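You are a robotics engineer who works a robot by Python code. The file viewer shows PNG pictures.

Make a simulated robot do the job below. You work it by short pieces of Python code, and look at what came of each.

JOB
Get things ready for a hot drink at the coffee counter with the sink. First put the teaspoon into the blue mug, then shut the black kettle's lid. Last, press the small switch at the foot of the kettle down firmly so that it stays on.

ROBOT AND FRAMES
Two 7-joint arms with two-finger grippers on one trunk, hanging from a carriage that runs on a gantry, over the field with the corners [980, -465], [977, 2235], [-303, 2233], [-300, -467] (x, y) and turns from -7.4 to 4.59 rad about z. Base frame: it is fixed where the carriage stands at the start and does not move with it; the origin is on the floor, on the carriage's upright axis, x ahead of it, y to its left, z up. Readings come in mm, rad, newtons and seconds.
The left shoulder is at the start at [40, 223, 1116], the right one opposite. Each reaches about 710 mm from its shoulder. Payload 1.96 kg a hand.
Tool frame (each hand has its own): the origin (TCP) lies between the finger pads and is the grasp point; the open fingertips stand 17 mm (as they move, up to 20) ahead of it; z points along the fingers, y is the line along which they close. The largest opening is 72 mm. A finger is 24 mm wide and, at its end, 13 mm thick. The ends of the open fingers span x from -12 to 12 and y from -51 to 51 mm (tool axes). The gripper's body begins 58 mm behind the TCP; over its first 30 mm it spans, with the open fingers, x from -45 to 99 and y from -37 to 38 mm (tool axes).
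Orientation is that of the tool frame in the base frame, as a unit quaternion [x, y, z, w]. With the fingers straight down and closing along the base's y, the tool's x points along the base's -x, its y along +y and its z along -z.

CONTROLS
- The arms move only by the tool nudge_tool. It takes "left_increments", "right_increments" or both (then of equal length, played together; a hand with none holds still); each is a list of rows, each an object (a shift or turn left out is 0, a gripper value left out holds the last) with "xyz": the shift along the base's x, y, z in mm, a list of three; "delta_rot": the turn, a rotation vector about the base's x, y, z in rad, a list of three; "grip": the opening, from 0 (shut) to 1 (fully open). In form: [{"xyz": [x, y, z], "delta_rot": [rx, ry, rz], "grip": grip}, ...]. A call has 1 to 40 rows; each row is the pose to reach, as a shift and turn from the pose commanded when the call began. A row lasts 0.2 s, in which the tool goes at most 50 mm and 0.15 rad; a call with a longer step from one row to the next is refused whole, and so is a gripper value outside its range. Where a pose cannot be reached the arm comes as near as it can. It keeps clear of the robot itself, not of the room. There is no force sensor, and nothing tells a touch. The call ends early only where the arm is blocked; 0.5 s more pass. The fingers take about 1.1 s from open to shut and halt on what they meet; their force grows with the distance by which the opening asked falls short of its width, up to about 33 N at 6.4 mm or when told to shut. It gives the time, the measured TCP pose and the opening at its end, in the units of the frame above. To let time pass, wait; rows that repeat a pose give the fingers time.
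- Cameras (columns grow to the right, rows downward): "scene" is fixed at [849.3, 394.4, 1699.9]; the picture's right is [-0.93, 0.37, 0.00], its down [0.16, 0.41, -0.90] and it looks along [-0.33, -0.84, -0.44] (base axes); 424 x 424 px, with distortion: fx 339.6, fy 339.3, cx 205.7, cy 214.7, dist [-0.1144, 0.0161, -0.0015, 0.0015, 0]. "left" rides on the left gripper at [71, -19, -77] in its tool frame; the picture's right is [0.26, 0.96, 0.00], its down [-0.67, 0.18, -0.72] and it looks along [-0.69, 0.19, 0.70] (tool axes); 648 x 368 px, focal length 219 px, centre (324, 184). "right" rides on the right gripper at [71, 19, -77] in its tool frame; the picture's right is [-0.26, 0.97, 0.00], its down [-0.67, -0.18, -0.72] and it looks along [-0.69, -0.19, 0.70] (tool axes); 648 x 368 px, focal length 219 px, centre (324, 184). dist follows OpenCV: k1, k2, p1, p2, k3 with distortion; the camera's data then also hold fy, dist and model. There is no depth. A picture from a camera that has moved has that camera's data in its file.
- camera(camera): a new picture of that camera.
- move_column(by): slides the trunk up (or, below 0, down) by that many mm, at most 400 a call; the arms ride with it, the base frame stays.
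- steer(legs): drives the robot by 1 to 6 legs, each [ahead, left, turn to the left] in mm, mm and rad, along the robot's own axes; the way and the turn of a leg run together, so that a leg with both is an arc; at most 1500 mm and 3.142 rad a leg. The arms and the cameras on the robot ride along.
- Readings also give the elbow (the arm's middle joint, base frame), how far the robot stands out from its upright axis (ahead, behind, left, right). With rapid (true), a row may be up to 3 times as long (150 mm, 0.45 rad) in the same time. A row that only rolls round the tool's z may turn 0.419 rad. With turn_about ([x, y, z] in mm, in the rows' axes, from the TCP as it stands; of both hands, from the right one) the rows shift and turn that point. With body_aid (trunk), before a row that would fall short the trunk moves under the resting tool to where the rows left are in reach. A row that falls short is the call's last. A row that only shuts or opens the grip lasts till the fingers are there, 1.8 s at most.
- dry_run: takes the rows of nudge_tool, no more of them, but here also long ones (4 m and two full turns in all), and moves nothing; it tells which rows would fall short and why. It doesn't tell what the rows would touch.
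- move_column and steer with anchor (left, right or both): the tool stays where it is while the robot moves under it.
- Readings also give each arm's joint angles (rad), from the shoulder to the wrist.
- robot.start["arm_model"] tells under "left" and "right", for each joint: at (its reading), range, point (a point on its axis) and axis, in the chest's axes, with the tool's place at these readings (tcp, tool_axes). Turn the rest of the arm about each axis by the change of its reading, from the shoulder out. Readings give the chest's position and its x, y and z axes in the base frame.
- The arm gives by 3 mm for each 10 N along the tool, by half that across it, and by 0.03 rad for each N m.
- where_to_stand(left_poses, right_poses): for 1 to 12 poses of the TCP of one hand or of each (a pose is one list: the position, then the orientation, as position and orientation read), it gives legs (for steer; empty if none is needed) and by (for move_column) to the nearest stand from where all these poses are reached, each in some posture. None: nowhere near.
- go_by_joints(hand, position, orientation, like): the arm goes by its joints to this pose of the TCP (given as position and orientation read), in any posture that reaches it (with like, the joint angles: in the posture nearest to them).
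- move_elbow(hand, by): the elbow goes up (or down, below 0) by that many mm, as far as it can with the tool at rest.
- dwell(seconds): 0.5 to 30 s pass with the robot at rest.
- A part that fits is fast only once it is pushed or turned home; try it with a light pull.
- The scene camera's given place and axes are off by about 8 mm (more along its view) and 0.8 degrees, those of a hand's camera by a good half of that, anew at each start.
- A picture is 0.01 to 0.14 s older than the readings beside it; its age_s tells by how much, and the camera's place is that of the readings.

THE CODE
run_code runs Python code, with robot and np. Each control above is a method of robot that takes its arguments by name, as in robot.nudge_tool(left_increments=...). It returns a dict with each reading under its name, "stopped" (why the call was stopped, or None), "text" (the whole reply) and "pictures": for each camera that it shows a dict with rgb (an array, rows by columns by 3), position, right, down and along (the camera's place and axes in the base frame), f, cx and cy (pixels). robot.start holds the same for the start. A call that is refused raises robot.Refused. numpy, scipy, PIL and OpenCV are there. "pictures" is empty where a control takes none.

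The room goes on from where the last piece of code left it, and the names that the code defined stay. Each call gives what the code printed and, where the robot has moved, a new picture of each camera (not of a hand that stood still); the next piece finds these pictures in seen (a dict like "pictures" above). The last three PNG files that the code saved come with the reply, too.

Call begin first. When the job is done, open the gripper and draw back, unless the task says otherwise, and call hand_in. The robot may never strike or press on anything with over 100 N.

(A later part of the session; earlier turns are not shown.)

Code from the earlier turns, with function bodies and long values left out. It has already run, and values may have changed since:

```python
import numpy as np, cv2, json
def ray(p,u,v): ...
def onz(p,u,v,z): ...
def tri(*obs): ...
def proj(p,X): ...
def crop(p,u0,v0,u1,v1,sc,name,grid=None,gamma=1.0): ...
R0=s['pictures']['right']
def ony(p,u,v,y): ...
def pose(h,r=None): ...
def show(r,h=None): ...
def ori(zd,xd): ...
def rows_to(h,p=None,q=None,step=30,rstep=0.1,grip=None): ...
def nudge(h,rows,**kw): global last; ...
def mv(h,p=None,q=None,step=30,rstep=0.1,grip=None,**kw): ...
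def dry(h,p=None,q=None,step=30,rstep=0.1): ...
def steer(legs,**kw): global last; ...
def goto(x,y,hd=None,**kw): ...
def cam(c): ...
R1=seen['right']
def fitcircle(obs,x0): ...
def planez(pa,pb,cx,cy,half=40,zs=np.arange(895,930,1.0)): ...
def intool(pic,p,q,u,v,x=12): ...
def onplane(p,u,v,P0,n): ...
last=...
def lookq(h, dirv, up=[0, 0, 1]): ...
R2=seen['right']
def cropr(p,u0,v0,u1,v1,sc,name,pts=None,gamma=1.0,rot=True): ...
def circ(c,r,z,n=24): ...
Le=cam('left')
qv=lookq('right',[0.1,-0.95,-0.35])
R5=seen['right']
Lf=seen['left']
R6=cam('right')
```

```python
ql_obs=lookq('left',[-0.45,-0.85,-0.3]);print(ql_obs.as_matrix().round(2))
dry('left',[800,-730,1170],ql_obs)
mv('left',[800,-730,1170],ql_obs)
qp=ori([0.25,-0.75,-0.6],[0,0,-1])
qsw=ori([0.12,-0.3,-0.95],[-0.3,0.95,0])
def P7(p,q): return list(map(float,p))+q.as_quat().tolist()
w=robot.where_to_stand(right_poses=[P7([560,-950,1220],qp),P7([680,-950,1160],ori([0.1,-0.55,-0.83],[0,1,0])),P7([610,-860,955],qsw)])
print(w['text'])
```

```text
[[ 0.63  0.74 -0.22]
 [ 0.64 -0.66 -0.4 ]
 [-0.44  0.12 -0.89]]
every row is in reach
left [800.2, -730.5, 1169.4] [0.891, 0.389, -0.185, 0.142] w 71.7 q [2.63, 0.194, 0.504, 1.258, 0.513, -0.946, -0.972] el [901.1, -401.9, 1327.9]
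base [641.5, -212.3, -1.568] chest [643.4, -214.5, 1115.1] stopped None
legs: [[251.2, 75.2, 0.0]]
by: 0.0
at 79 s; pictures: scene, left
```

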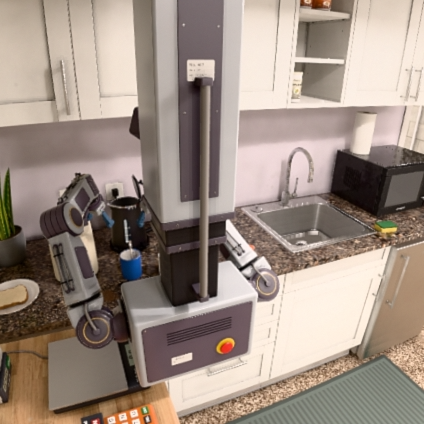

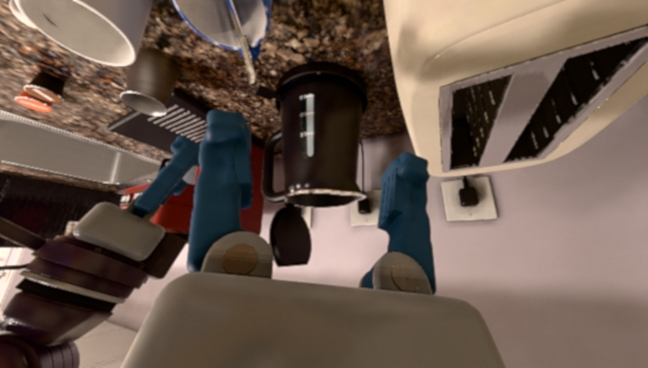

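```python
Lg=seen['left']
mv('right',[590,-760,1170],None)
goto(700,-425,anchor='both')
```

```text
right [589.3, -761.0, 1169.5] [0.553, 0.807, -0.156, 0.137] w 71.8 q [2.438, -0.281, 0.021, 0.782, -0.401, -1.185, 0.281] el [493.5, -438.2, 1288.2]
base [641.5, -212.3, -1.568] chest [643.3, -214.6, 1115.1] stopped None
left [801.6, -730.4, 1171.5] [0.891, 0.388, -0.187, 0.143] w 71.7 q [2.693, 0.227, 0.532, 1.372, 0.529, -0.901, -0.944] el [914.5, -407.7, 1333.3]
right [589.6, -760.9, 1169.1] [0.552, 0.807, -0.157, 0.135] w 71.8 q [2.557, -0.293, 0.005, 0.969, -0.443, -1.101, 0.298] el [500.4, -432.9, 1309.9]
base [648.4, -231.4, -1.568] chest [647.0, -232.7, 1115.9] stopped None
at 81 s; pictures: scene, right
```

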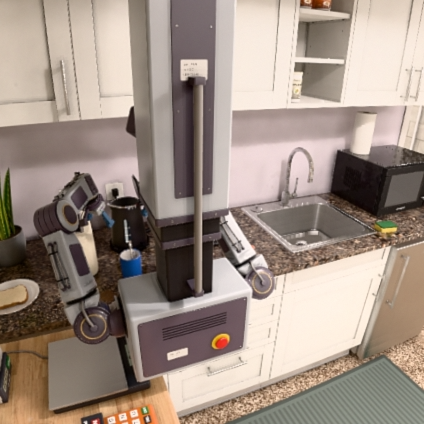

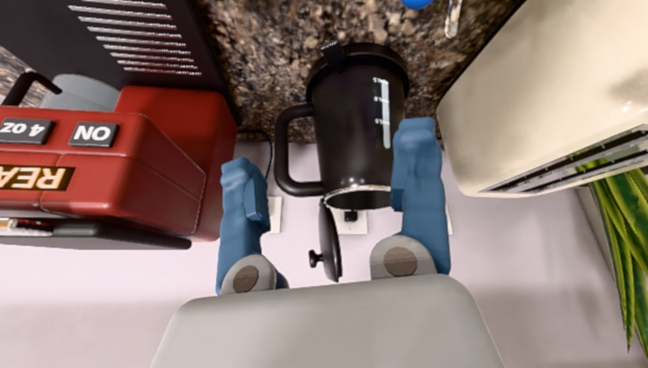

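```python
R7=seen['right']
print(last['text'])
crop(R7,250,30,430,300,5,'a.png',10,gamma=0.6)
```

```text
clock: 81.2
left_position: [801.6, -730.4, 1171.5]
left_orientation: [0.891, 0.388, -0.187, 0.143]
left_gripper_width: 71.7
left_joint angles: [2.693, 0.227, 0.532, 1.372, 0.529, -0.901, -0.944]
left_elbow: [914.5, -407.7, 1333.3]
right_position: [589.6, -760.9, 1169.1]
right_orientation: [0.552, 0.807, -0.157, 0.135]
right_gripper_width: 71.8
right_joint angles: [2.557, -0.293, 0.005, 0.969, -0.443, -1.101, 0.298]
right_elbow: [500.4, -432.9, 1309.9]
trunk travel left (down, up): [-759.0, 81.0]
robot x, y, heading: [648.4, -231.4, -1.568]
stands out: [561.0, 94.0, 336.0, 286.0]
chest position: [647.0, -232.7, 1115.9]
chest axes: [[0.0031, -1.0, 0.0], [1.0, 0.0031, 0.0], [0.0, 0.0, 1.0]]
cut short: leg 1
at 81 s; pictures: a.png
```

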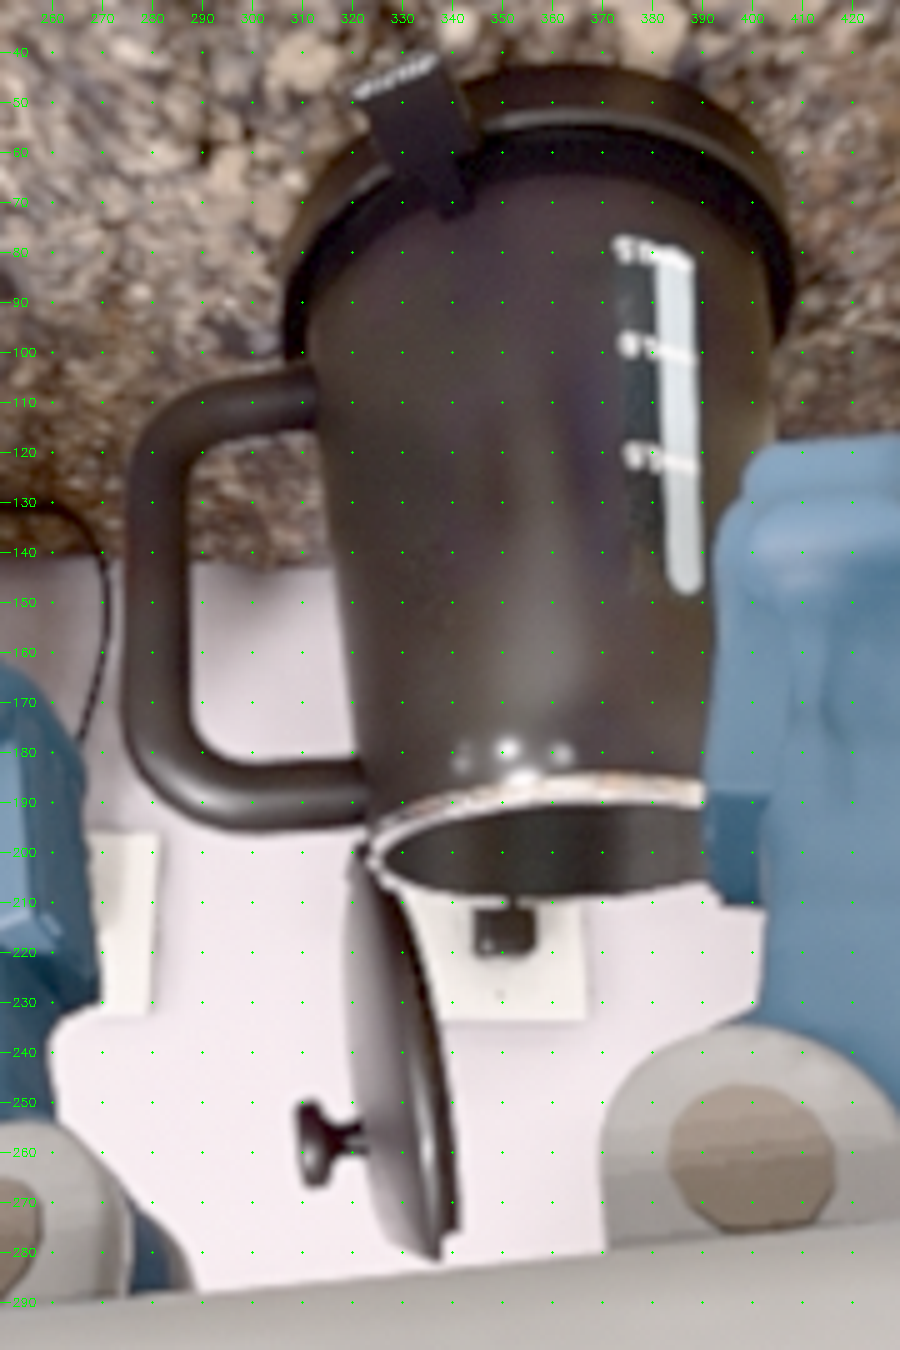

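```python
dry('left',[830,-570,1170],None)
dry('right',[560,-580,1170],None)
```

```text
every row is in reach
every row is in reach
at 81 s; pictures: scene
```

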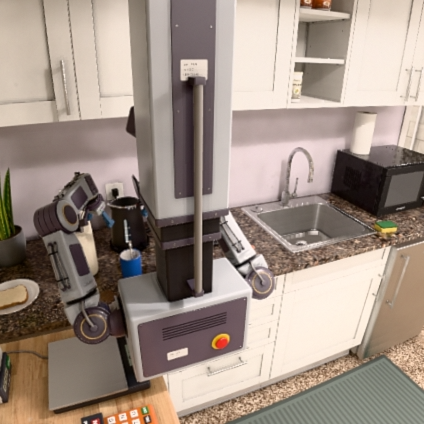

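```python
mv('left',[800,-570,1180],None)
mv('right',[520,-580,1180],None)
goto(690,-410);print(last['text'][-200:])
```

```text
left [797.5, -570.5, 1180.1] [0.89, 0.389, -0.188, 0.145] w 71.7 q [2.967, 0.656, 1.009, 2.026, 1.049, -0.75, -0.845] el [1010.9, -324.5, 1329.7]
base [648.3, -231.4, -1.568] chest [646.5, -231.9, 1114.7] stopped None
right [518.9, -580.3, 1180.7] [0.552, 0.808, -0.158, 0.135] w 71.8 q [2.859, 0.45, 1.133, 1.902, 1.246, -0.728, -0.515] el [332.6, -355.8, 1348.9]
base [648.3, -231.4, -1.568] chest [646.9, -232.7, 1118.1] stopped None
left [839.1, -748.9, 1179.9] [0.891, 0.389, -0.186, 0.144] w 71.7 q [2.964, 0.654, 1.009, 2.028, 1.047, -0.75, -0.845] el [1053.3, -505.5, 1334.0]
right [562.4, -762.6, 1180.1] [0.552, 0.808, -0.157, 0.135] w 71.8 q [2.859, 0.449, 1.131, 1.899, 1.246, -0.731, -0.515] el [373.5, -534.9, 1347.1]
base [689.2, -410.0, -1.565] chest [688.6, -412.6, 1117.4] stopped None
0.0]
robot x, y, heading: [689.2, -410.0, -1.565]
stands out: [385.0, 94.0, 433.0, 378.0]
chest position: [688.6, -412.6, 1117.4]
chest axes: [[0.0048, -1.0, 0.0], [1.0, 0.0048, 0.0], [0.0, 0.0, 1.0]]
at 88 s; pictures: scene, right, left
```

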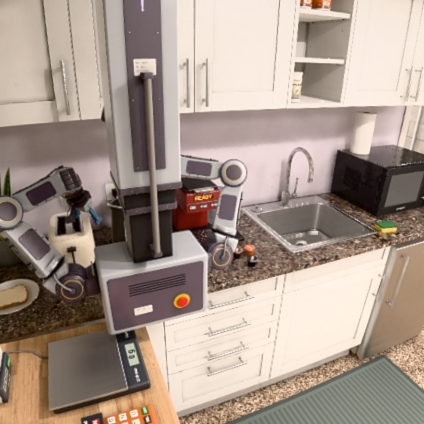

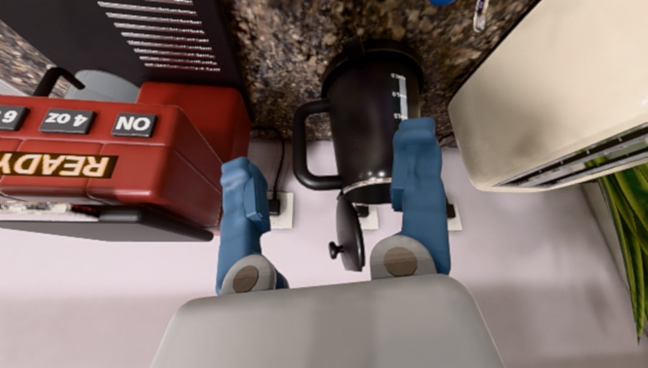

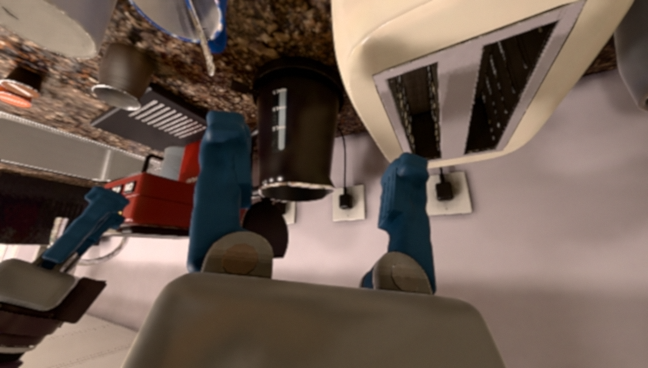

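```python
R8=seen['right']
print('cm lid back',tri((R7,191,247),(R8,213,238)))
print('ON corner',tri((R7,117,124),(R8,157,116),(R6,75,168)))
print('cm front low',tri((R7,140,117),(R8,178,107),(R6,102,155)))
print('knob top',tri((R7,309.5,258.5),(R8,329.5,250),(R2,95,319),(R5,93,246)))
print('hinge',tri((R7,322,199.5),(R6,307,229),(R2,124,253)))
ql_obs=lookq('left',[-0.5,-0.85,-0.22])
mv('left',[790,-750,1165],ql_obs)
qp=ori([0.15,-0.72,-0.68],[0,0,-1])
dry('right',[545,-900,1235],qp)
```

```text
cm lid back (array([ 438.5, -969.7, 1186.6]), [0.3, 0.3])
ON corner (array([ 426.2, -831.1, 1100.2]), [2.1, 1.5, 0.7])
cm front low (array([ 437.5, -835.7, 1087. ]), [1.8, 1.4, 0.7])
knob top (array([ 590.7, -952.5, 1201.6]), [0.6, 1.3, 2.4, 2.8])
hinge (array([ 606.6, -958.8, 1123.4]), [1.7, 0.7, 1.1])
left [790.1, -751.1, 1164.7] [0.891, 0.362, -0.219, 0.164] w 71.7 q [2.756, 0.635, 1.269, 2.091, 1.086, -0.565, -0.719] el [1046.6, -544.3, 1322.7]
base [687.8, -412.6, -1.566] chest [688.7, -414.3, 1117.7] stopped None
every row is in reach
at 89 s; pictures: scene, left
```

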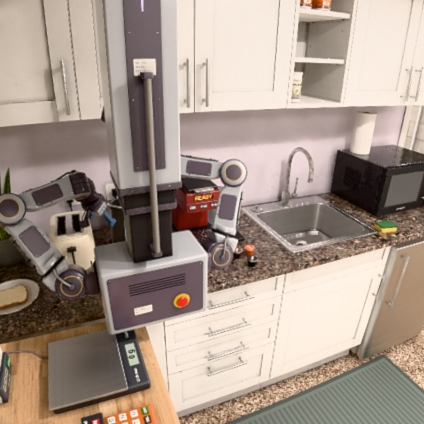

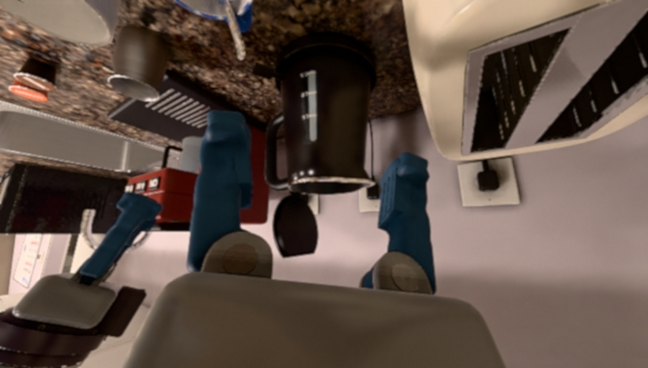

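```python
qk=ori([0,-0.574,-0.819],[0,1,0])
H=np.array([606,-957,1123.])
def knob(th,n=27,r=75):
    t=np.radians(th);return H+r*np.array([np.cos(t),-0.04*np.cos(t),np.sin(t)])+n*np.array([-np.sin(t),0,np.cos(t)])
def tcp_lid(th,gap=0):
    C=np.array([np.interp(th,[0,40,81],[12,8,0]),np.interp(th,[0,10,30,81],[4,8,16,18]),np.interp(th,[0,40,81],[19,19,12])])
    return knob(th,27+gap)-qk.apply(C)
for th in(81,60,40,20,0):print(th,tcp_lid(th).round())
mv('right',[550,-850,1235],qk,grip=0.0)
mv('right',tcp_lid(81,18),qk,step=15)
dry('right',tcp_lid(0),qk)
cropr(cam('right'),220,40,440,280,4,'a.png',[knob(81),H],gamma=0.6)
cropr(cam('left'),220,130,400,290,6,'b.png',[knob(81),H],gamma=0.6)
```

```text
81 [ 573. -951. 1211.]
60 [ 603. -953. 1217.]
40 [ 630. -955. 1212.]
20 [ 655. -957. 1195.]
0 [ 677. -959. 1172.]
right [549.7, -851.0, 1232.0] [0.676, 0.673, -0.212, 0.211] w 0.2 q [2.798, 0.281, 0.988, 1.489, 1.239, -0.618, -0.429] el [418.7, -556.8, 1353.5]
base [687.8, -412.6, -1.566] chest [688.7, -414.3, 1117.7] stopped None
right [554.9, -950.5, 1216.4] [0.672, 0.676, -0.212, 0.217] w 0.2 q [2.541, 0.03, 0.759, 0.958, 1.072, -0.74, -0.599] el [481.7, -620.9, 1318.3]
base [687.8, -412.6, -1.566] chest [688.7, -414.3, 1117.7] stopped None
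right hand would fall short: row 5 (row 5: the arm would meet the robot's body; short by 4.0 mm and 0.0 rad; the last pose is in reach with the trunk moved by 50.0 mm; with body_aid the robot looks for a place from which the rows are in reach)
at 92 s; pictures: scene, right, a.png, b.png
```

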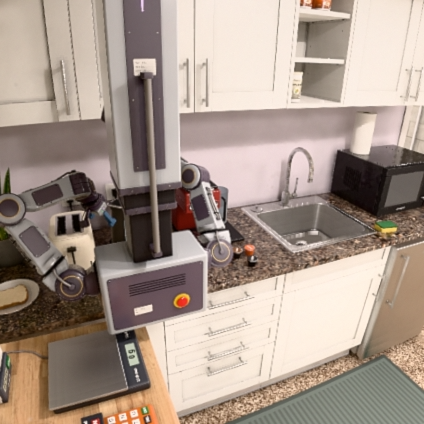

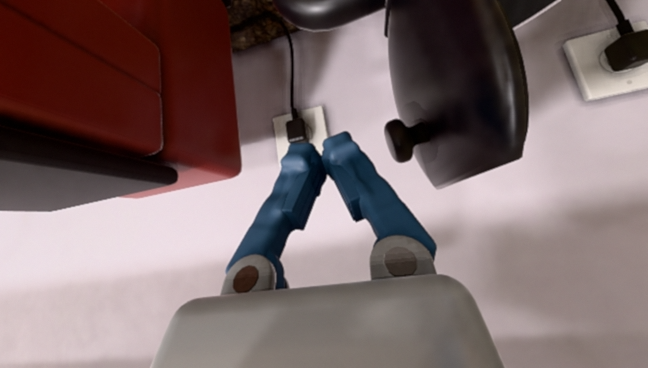

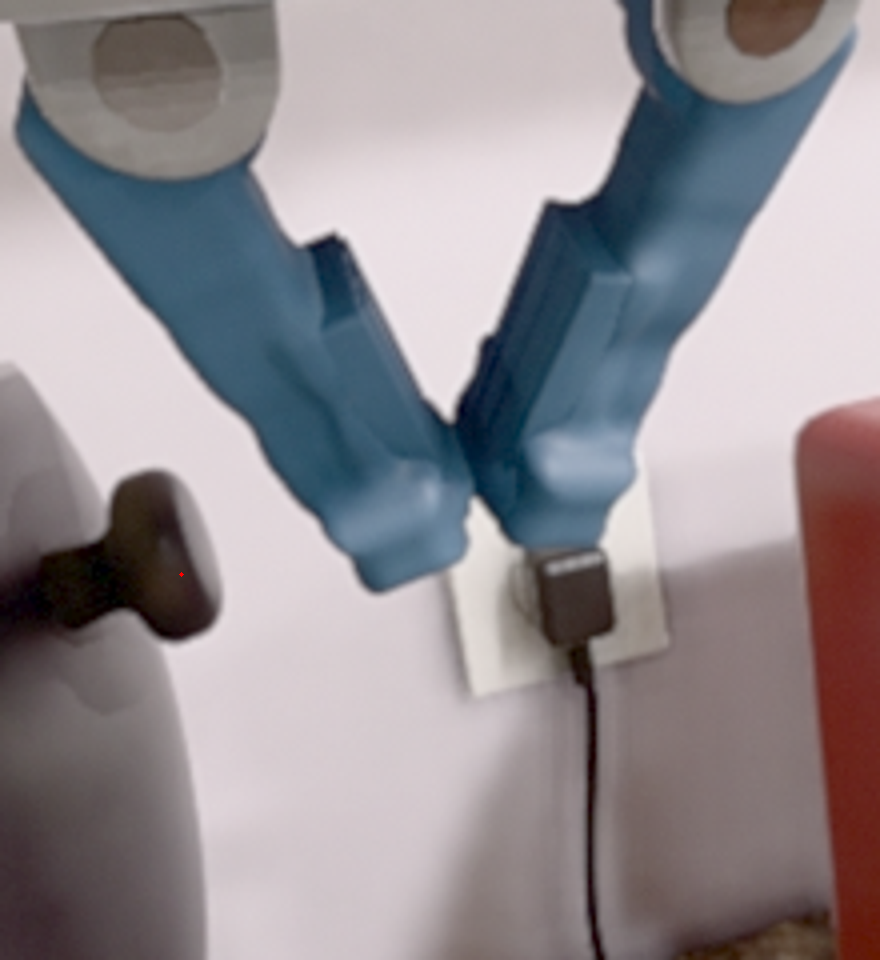

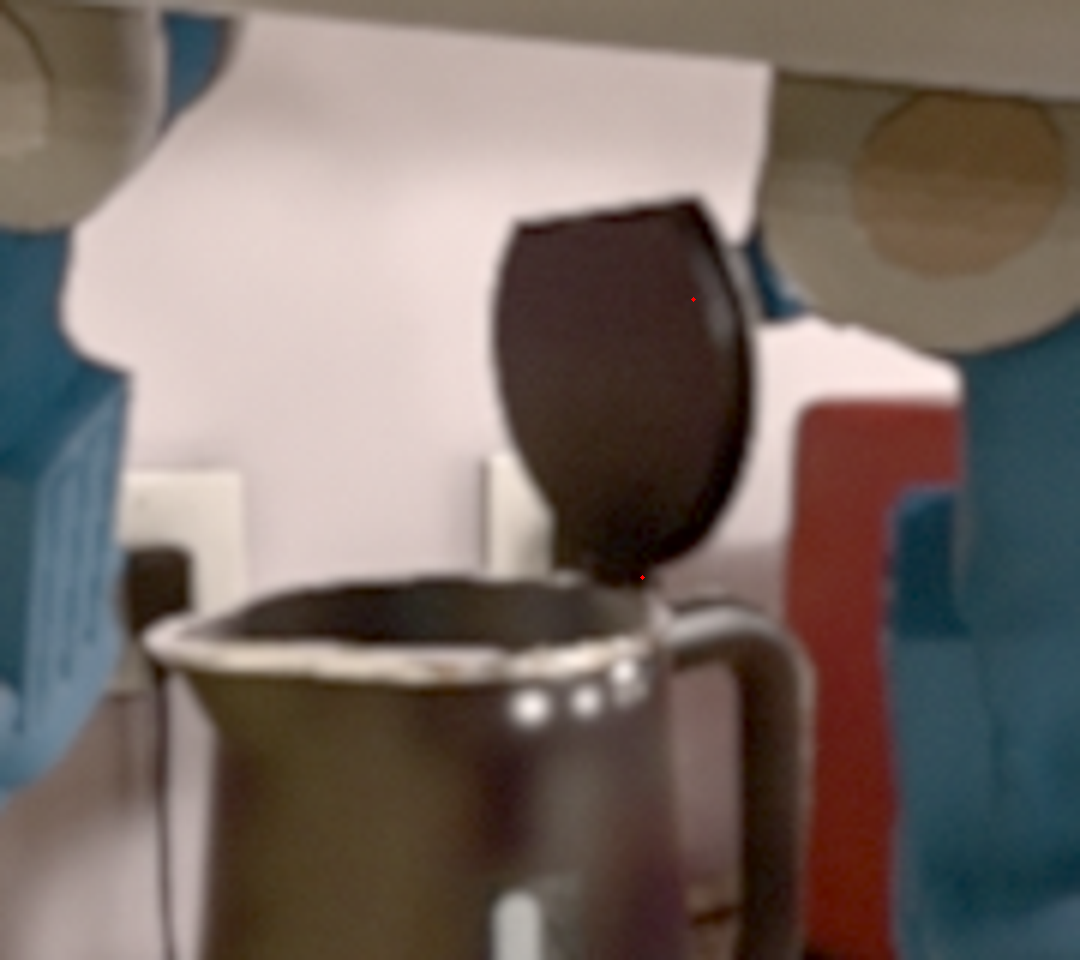

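```python
R9=cam('right')
print('knob top',tri((R7,309.5,258.5),(R8,329.5,250),(R9,390,141)))
last=robot.move_column(by=50,anchor='both');show(last);print(last['text'][-80:])
def rows_pts(h,pts,q=None):
    p0,q0=pose(h)
    dr=[0,0,0] if q is None else (q*q0.inv()).as_rotvec().tolist()
    return [{'xyz':(np.array(p)-p0).tolist(),'delta_rot':dr} for p in pts]
pts=[tcp_lid(81,10),tcp_lid(81,3)]+[tcp_lid(t) for t in np.arange(80,-1,-5)]+[tcp_lid(0,-8)]
print(robot.dry_run(right_increments=rows_pts('right',pts))['text'])
```

```text
knob top (array([ 590.6, -964.9, 1201.2]), [0.4, 1.0, 1.0])
left [791.9, -752.6, 1164.8] [0.892, 0.362, -0.219, 0.163] w 71.7 q [2.667, 0.67, 1.25, 2.234, 1.031, -0.407, -0.648] el [1051.4, -561.7, 1356.5]
right [555.3, -950.6, 1216.3] [0.672, 0.676, -0.212, 0.217] w 0.2 q [2.489, 0.152, 0.878, 1.185, 1.061, -0.511, -0.508] el [447.9, -628.7, 1360.3]
base [687.8, -412.6, -1.566] chest [688.8, -413.4, 1165.0] stopped None
, 1165.0]
chest axes: [[0.0048, -1.0, 0.0], [1.0, 0.0048, 0.0], [0.0, 0.0, 1.0]]
every row is in reach
at 94 s; pictures: scene
```

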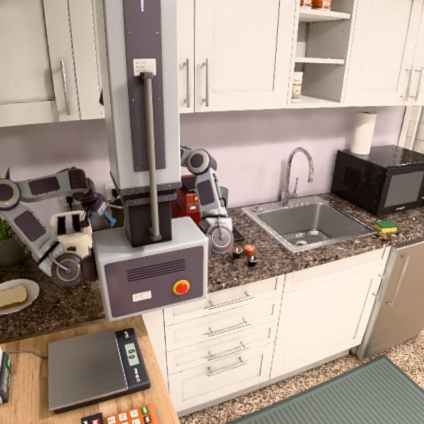

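```python
H=np.array([606,-963,1123.])
pts=[tcp_lid(81,14),tcp_lid(81,8),tcp_lid(81,3)]+[tcp_lid(t) for t in np.arange(80,39,-2.5)]
nudge('right',rows_pts('right',pts));show(last,'right');print(pts[-1])
cropr(cam('right'),180,0,500,280,3,'a.png',[knob(40),H],gamma=0.6)
cropr(cam('left'),220,130,400,290,6,'b.png',[knob(40),H],gamma=0.6)
```

```text
right [628.3, -961.9, 1211.5] [0.673, 0.675, -0.213, 0.216] w 0.2 q [2.412, -0.12, 0.84, 0.918, 1.054, -0.623, -0.445] el [519.5, -636.5, 1342.7]
base [687.8, -412.6, -1.566] chest [688.8, -413.4, 1165.0] stopped None
[ 629.70591091 -960.94464919 1212.04288298]
at 98 s; pictures: scene, right, a.png, b.png
```

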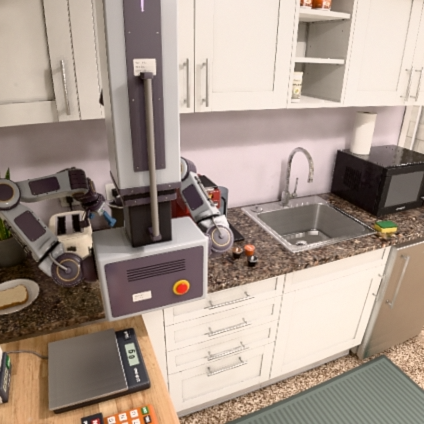

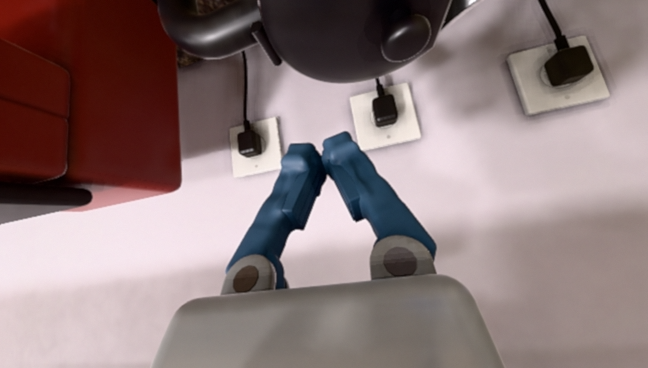

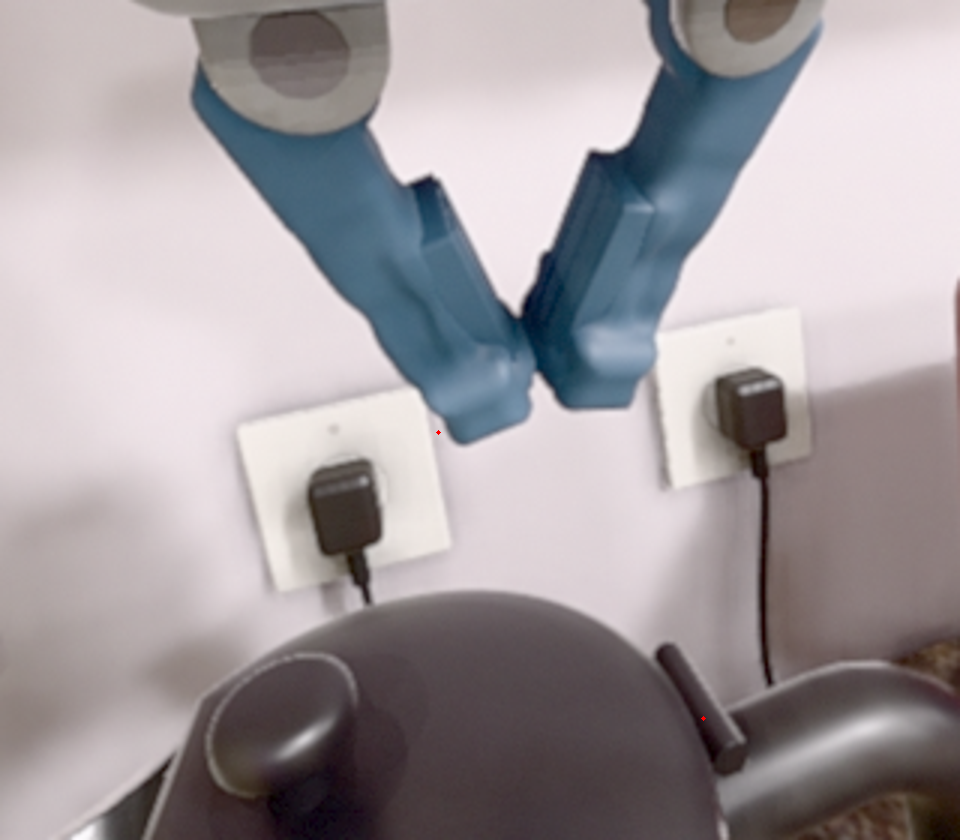

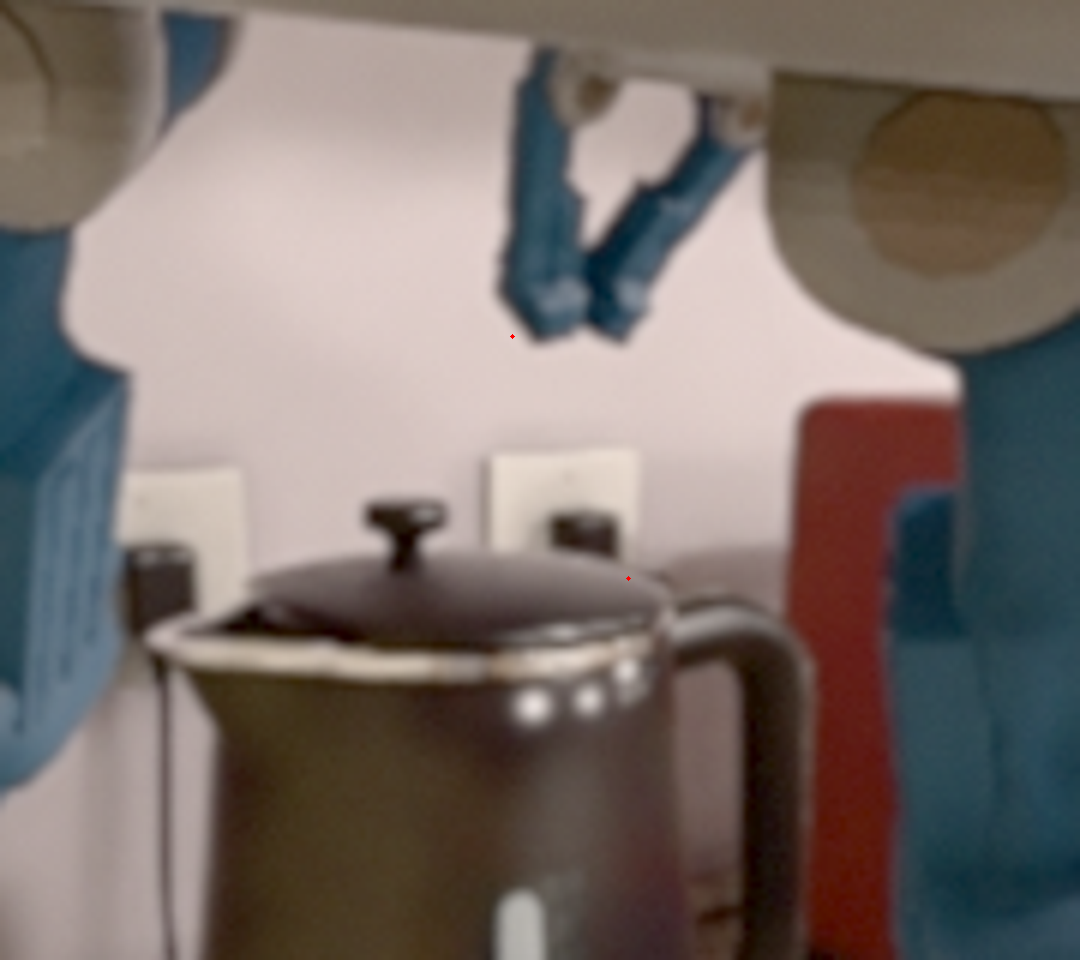

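```python
Ra=cam('right');Lh=cam('left')
K,e=tri((Ra,405.5,38),(Lh,332,205.3));print(K,e,knob(0))
crop(Lh,270,165,390,225,12,'a.png',5,gamma=0.5)
C=np.array([12,0,19])
tp=K-qk.apply(C)
mv('right',[tp[0],tp[1],1205],qk,step=15)
mv('right',tp+[0,0,8],qk,step=8)
cropr(cam('right'),220,40,440,280,4,'b.png',[K],gamma=0.6)
cropr(cam('left'),270,165,390,255,10,'c.png',[K],gamma=0.6)
```

```text
[ 680.6 -962.3 1148.9] [0.1, 0.1] [ 681. -966. 1150.]
right [682.6, -960.0, 1205.4] [0.672, 0.677, -0.213, 0.212] w 0.2 q [2.349, -0.354, 0.709, 0.67, 1.026, -0.792, -0.391] el [575.0, -640.2, 1319.3]
base [687.8, -412.6, -1.566] chest [688.8, -413.4, 1165.0] stopped None
right [679.9, -961.0, 1179.9] [0.675, 0.672, -0.214, 0.215] w 0.2 q [2.33, -0.279, 0.82, 0.808, 1.038, -0.625, -0.354] el [558.3, -647.9, 1319.5]
base [687.8, -412.6, -1.566] chest [688.8, -413.4, 1165.0] stopped None
at 101 s; pictures: scene, right, a.png, b.png, c.png
```

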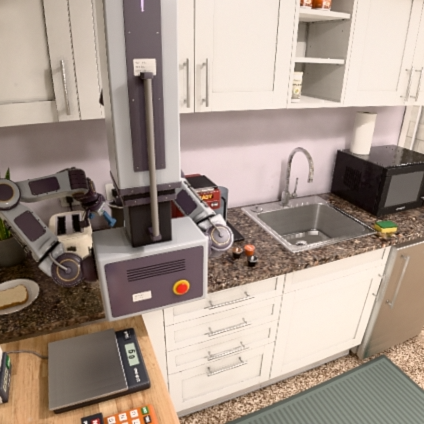

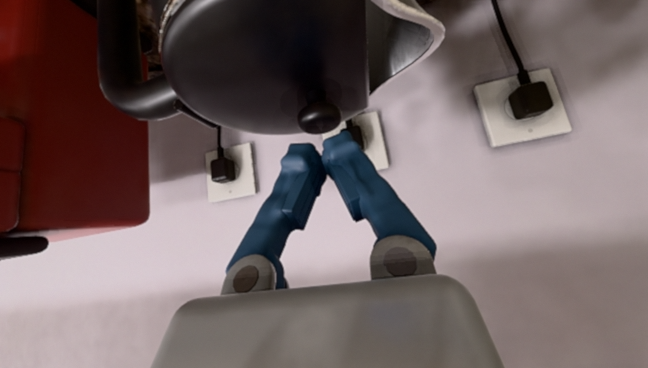

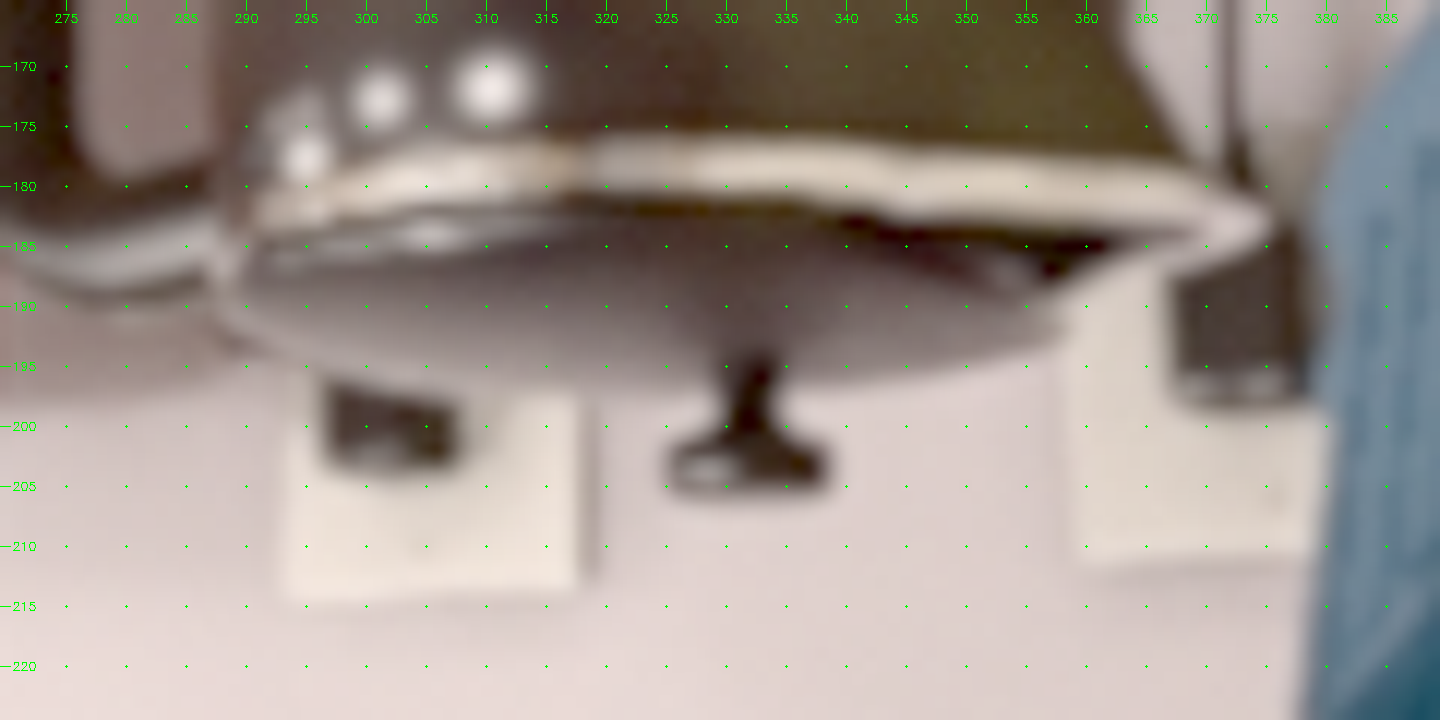

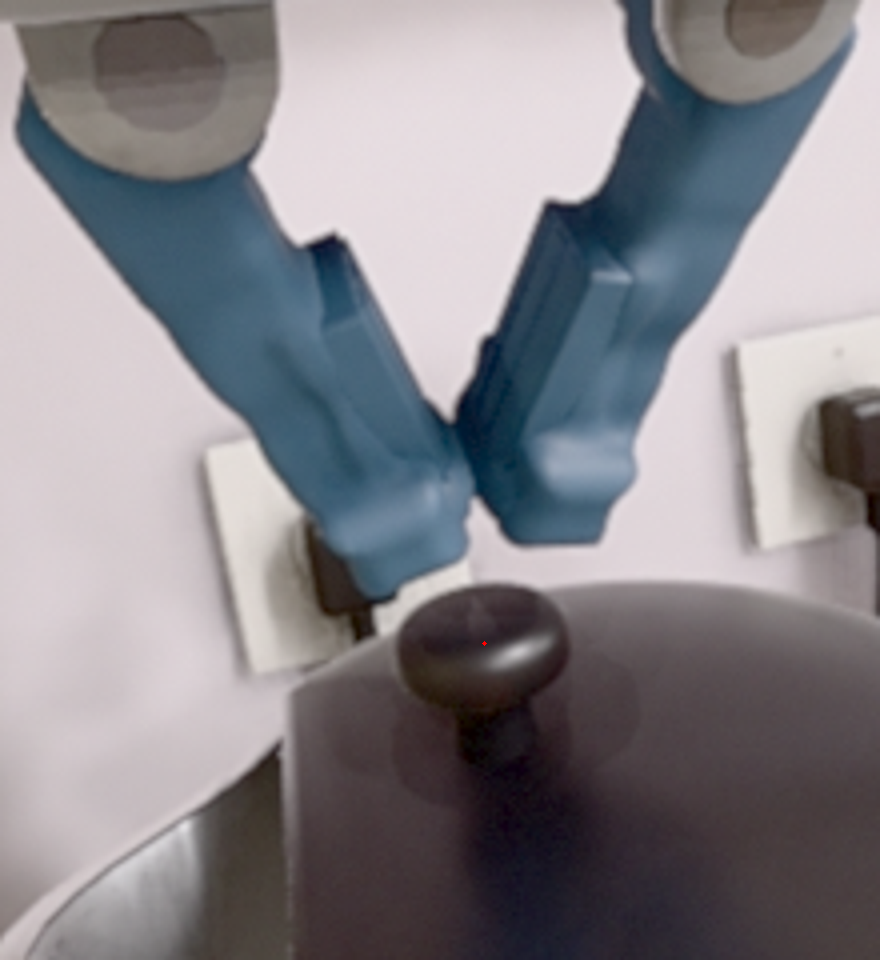

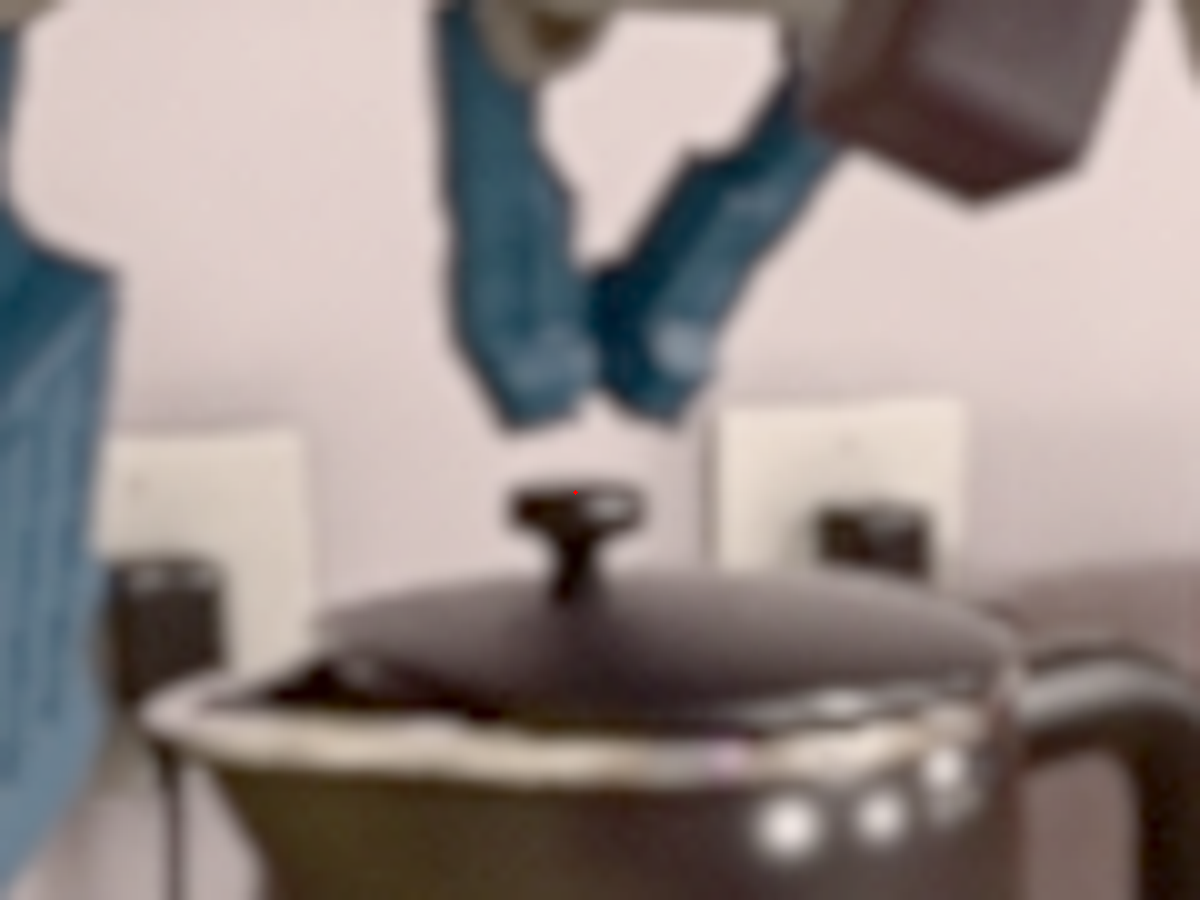

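```python
z0=last['right_position'][2];c=0
nudge('right',[{'xyz':[1,-2,-4]}]);c=4
for i in range(9):
    nudge('right',[{'xyz':[0,0,-2]}]);c+=2
    z=last['right_position'][2]
    print(c,round(z0-c,1),last['right_position'],last['right_orientation'])
    if z-(z0-c)>3.2:break
Li=cam('left');cropr(Li,270,165,390,255,10,'a.png',[K],gamma=0.6)
nudge('right',[{'xyz':[0,0,10]},{'xyz':[0,5,25]},{'xyz':[0,10,40]}]);show(last,'right')
Lj=cam('left');crop(Lj,270,165,390,225,12,'b.png',5,gamma=0.5)
```

```text
6 1173.9 [680.8, -963.6, 1173.8] [0.676, 0.672, -0.213, 0.214]
8 1171.9 [681.8, -963.3, 1171.9] [0.676, 0.672, -0.213, 0.214]
10 1169.9 [681.8, -963.6, 1171.4] [0.676, 0.672, -0.214, 0.214]
12 1167.9 [681.7, -963.5, 1171.3] [0.675, 0.672, -0.214, 0.217]
right [680.9, -952.4, 1209.2] [0.676, 0.672, -0.212, 0.215] w 0.2 q [2.384, -0.314, 0.773, 0.749, 1.051, -0.738, -0.375] el [565.8, -634.5, 1326.3]
base [687.8, -412.6, -1.566] chest [688.8, -413.4, 1165.0] stopped None
at 105 s; pictures: scene, right, a.png, b.png
```

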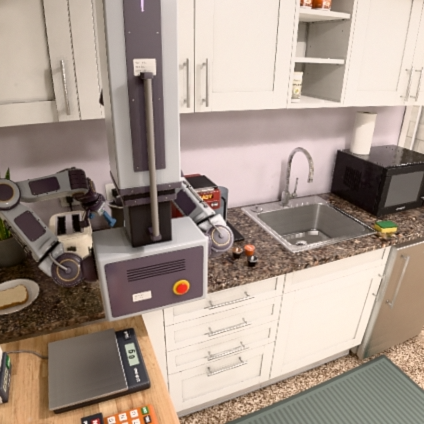

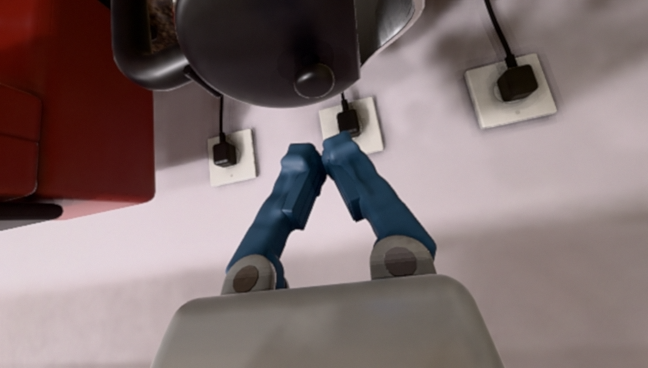

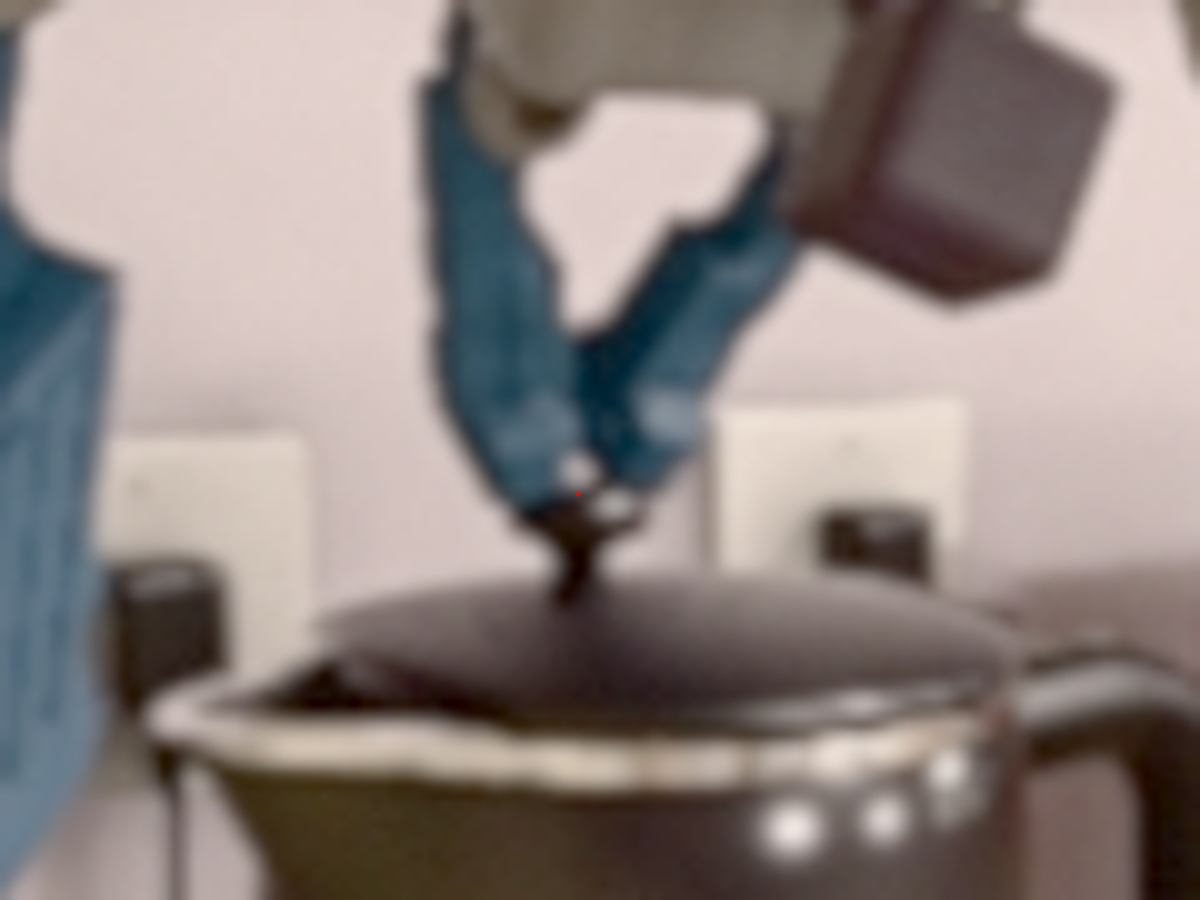

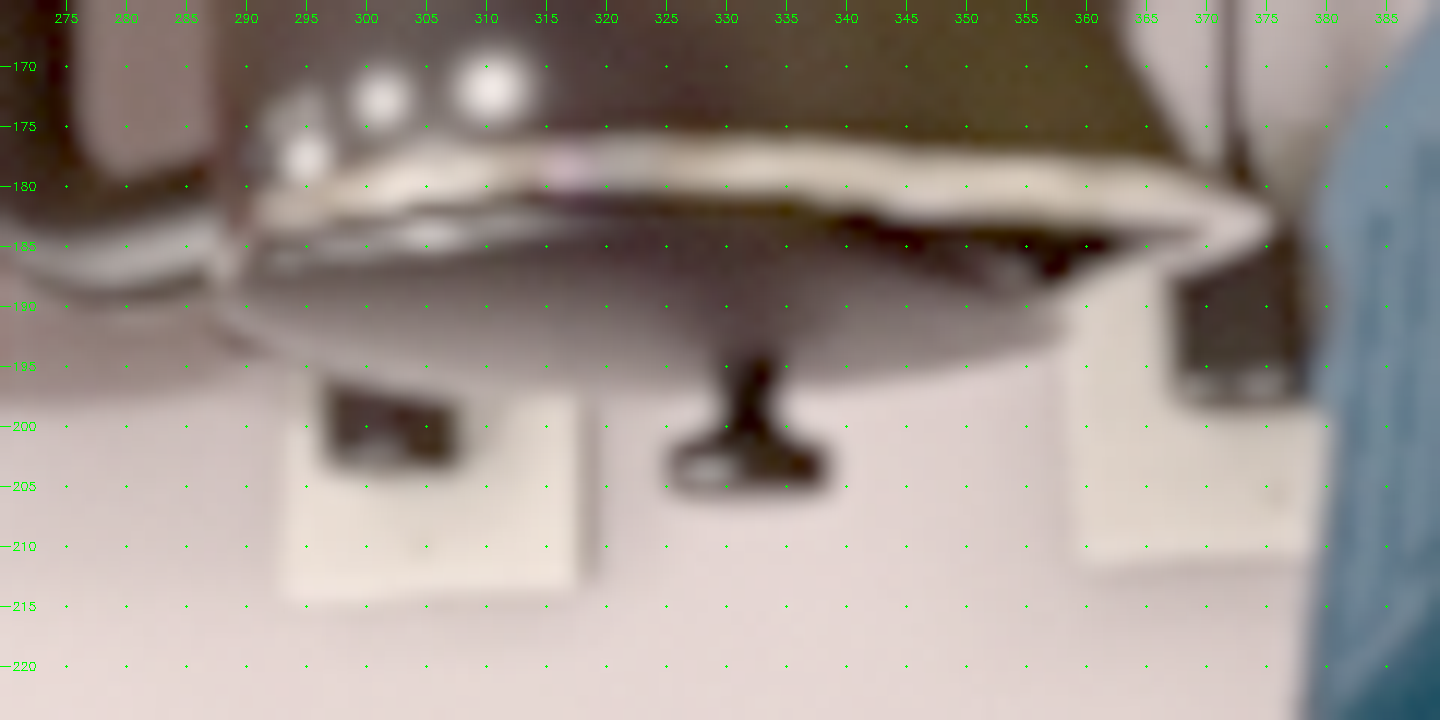

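```python
print('white',fitcircle([(R2,[(278,130),(290,114),(316,110),(340,115),(354,130),(345,143),(316,151),(290,144)]),(R5,[(273,45),(280,62),(310,77),(340,64),(351,42)]),(R1,[(531,85),(545,108),(560,113),(600,97),(629,60),(610,41),(570,52)])],[560,-674,1005,42]))
print('jug',tri((R1,475,150),(R2,168,68),(R0,135,185)))
u=np.array([-0.48,0.877,0]);u/=np.linalg.norm(u);tl=np.radians(24)
qsw=ori(-u*np.sin(tl)+np.array([0,0,-np.cos(tl)]),u)
SW=np.array([606.8,-856.3,947.5])-10*u
Cs=np.array([12,0,20])
tsw=SW-qsw.apply(Cs);print(tsw)
mv('right',[610,-830,1205],qk,step=25)
mv('right',tsw+25*u+[0,0,150],qsw,step=20)
dry('right',tsw+[0,0,-20],qsw,step=10)
```

```text
white (array([ 555.7, -668.1, 1011.4,   40.8]), array([-2.2, -4.4, -7.1, -7. , -4.4, -2.7,  2. , -0.8, -1. ,  3.8,  6.8,
        0.9, -1.4, 16.8, -3. , -2.4, -1. , -2.6,  0.4,  9.2]))
jug (array([ 466.8, -757.9,  994.7]), [0.4, 0.6, 0.5])
[ 612.95880063 -867.55264199  970.65174887]
right [609.2, -833.6, 1204.8] [0.676, 0.673, -0.214, 0.212] w 0.2 q [2.641, 0.253, 1.169, 1.758, 1.218, -0.384, -0.082] el [425.5, -589.1, 1389.4]
base [687.8, -412.6, -1.566] chest [689.0, -413.9, 1167.7] stopped None
right [601.9, -843.0, 1119.0] [0.498, 0.842, -0.105, 0.178] w 0.2 q [2.452, 0.403, 1.054, 1.806, 0.962, -0.419, -0.592] el [388.2, -622.3, 1349.0]
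base [687.8, -412.6, -1.566] chest [689.0, -413.9, 1167.7] stopped None
every row is in reach
at 108 s; pictures: scene, right
```

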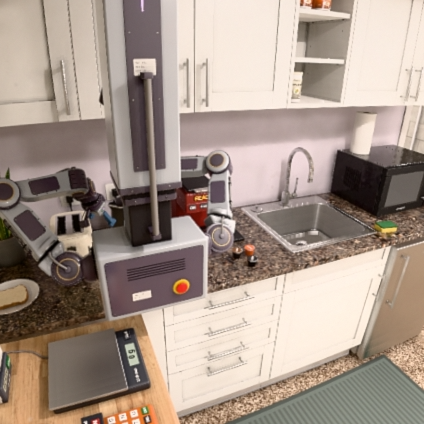

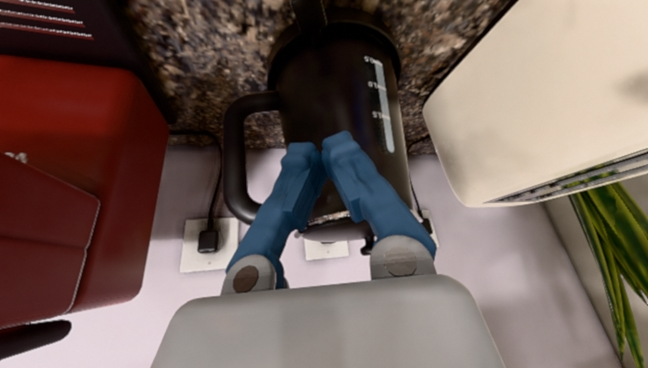

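```python
mv('right',tsw+8*u+[0,0,40],qsw,step=12)
Rb=cam('right');crop(Rb,240,20,420,200,6,'a.png',10,gamma=0.5)
Lk=cam('left');crop(Lk,180,0,390,160,6,'b.png',10,gamma=0.5)
print(proj(Rb,[[596.5,-862,947.5],[617,-851,947.3],SW]))
```

```text
right [609.3, -861.1, 1011.8] [0.498, 0.842, -0.105, 0.178] w 0.2 q [2.196, 0.358, 0.965, 1.815, 0.824, -0.143, -0.592] el [396.1, -672.0, 1301.5]
base [687.8, -412.6, -1.566] chest [689.0, -413.9, 1167.3] stopped None
[[291.27018537  76.79823339]
 [330.27575006  65.38694131]
 [315.45488789  84.13651629]]
at 111 s; pictures: scene, right, a.png, b.png
```

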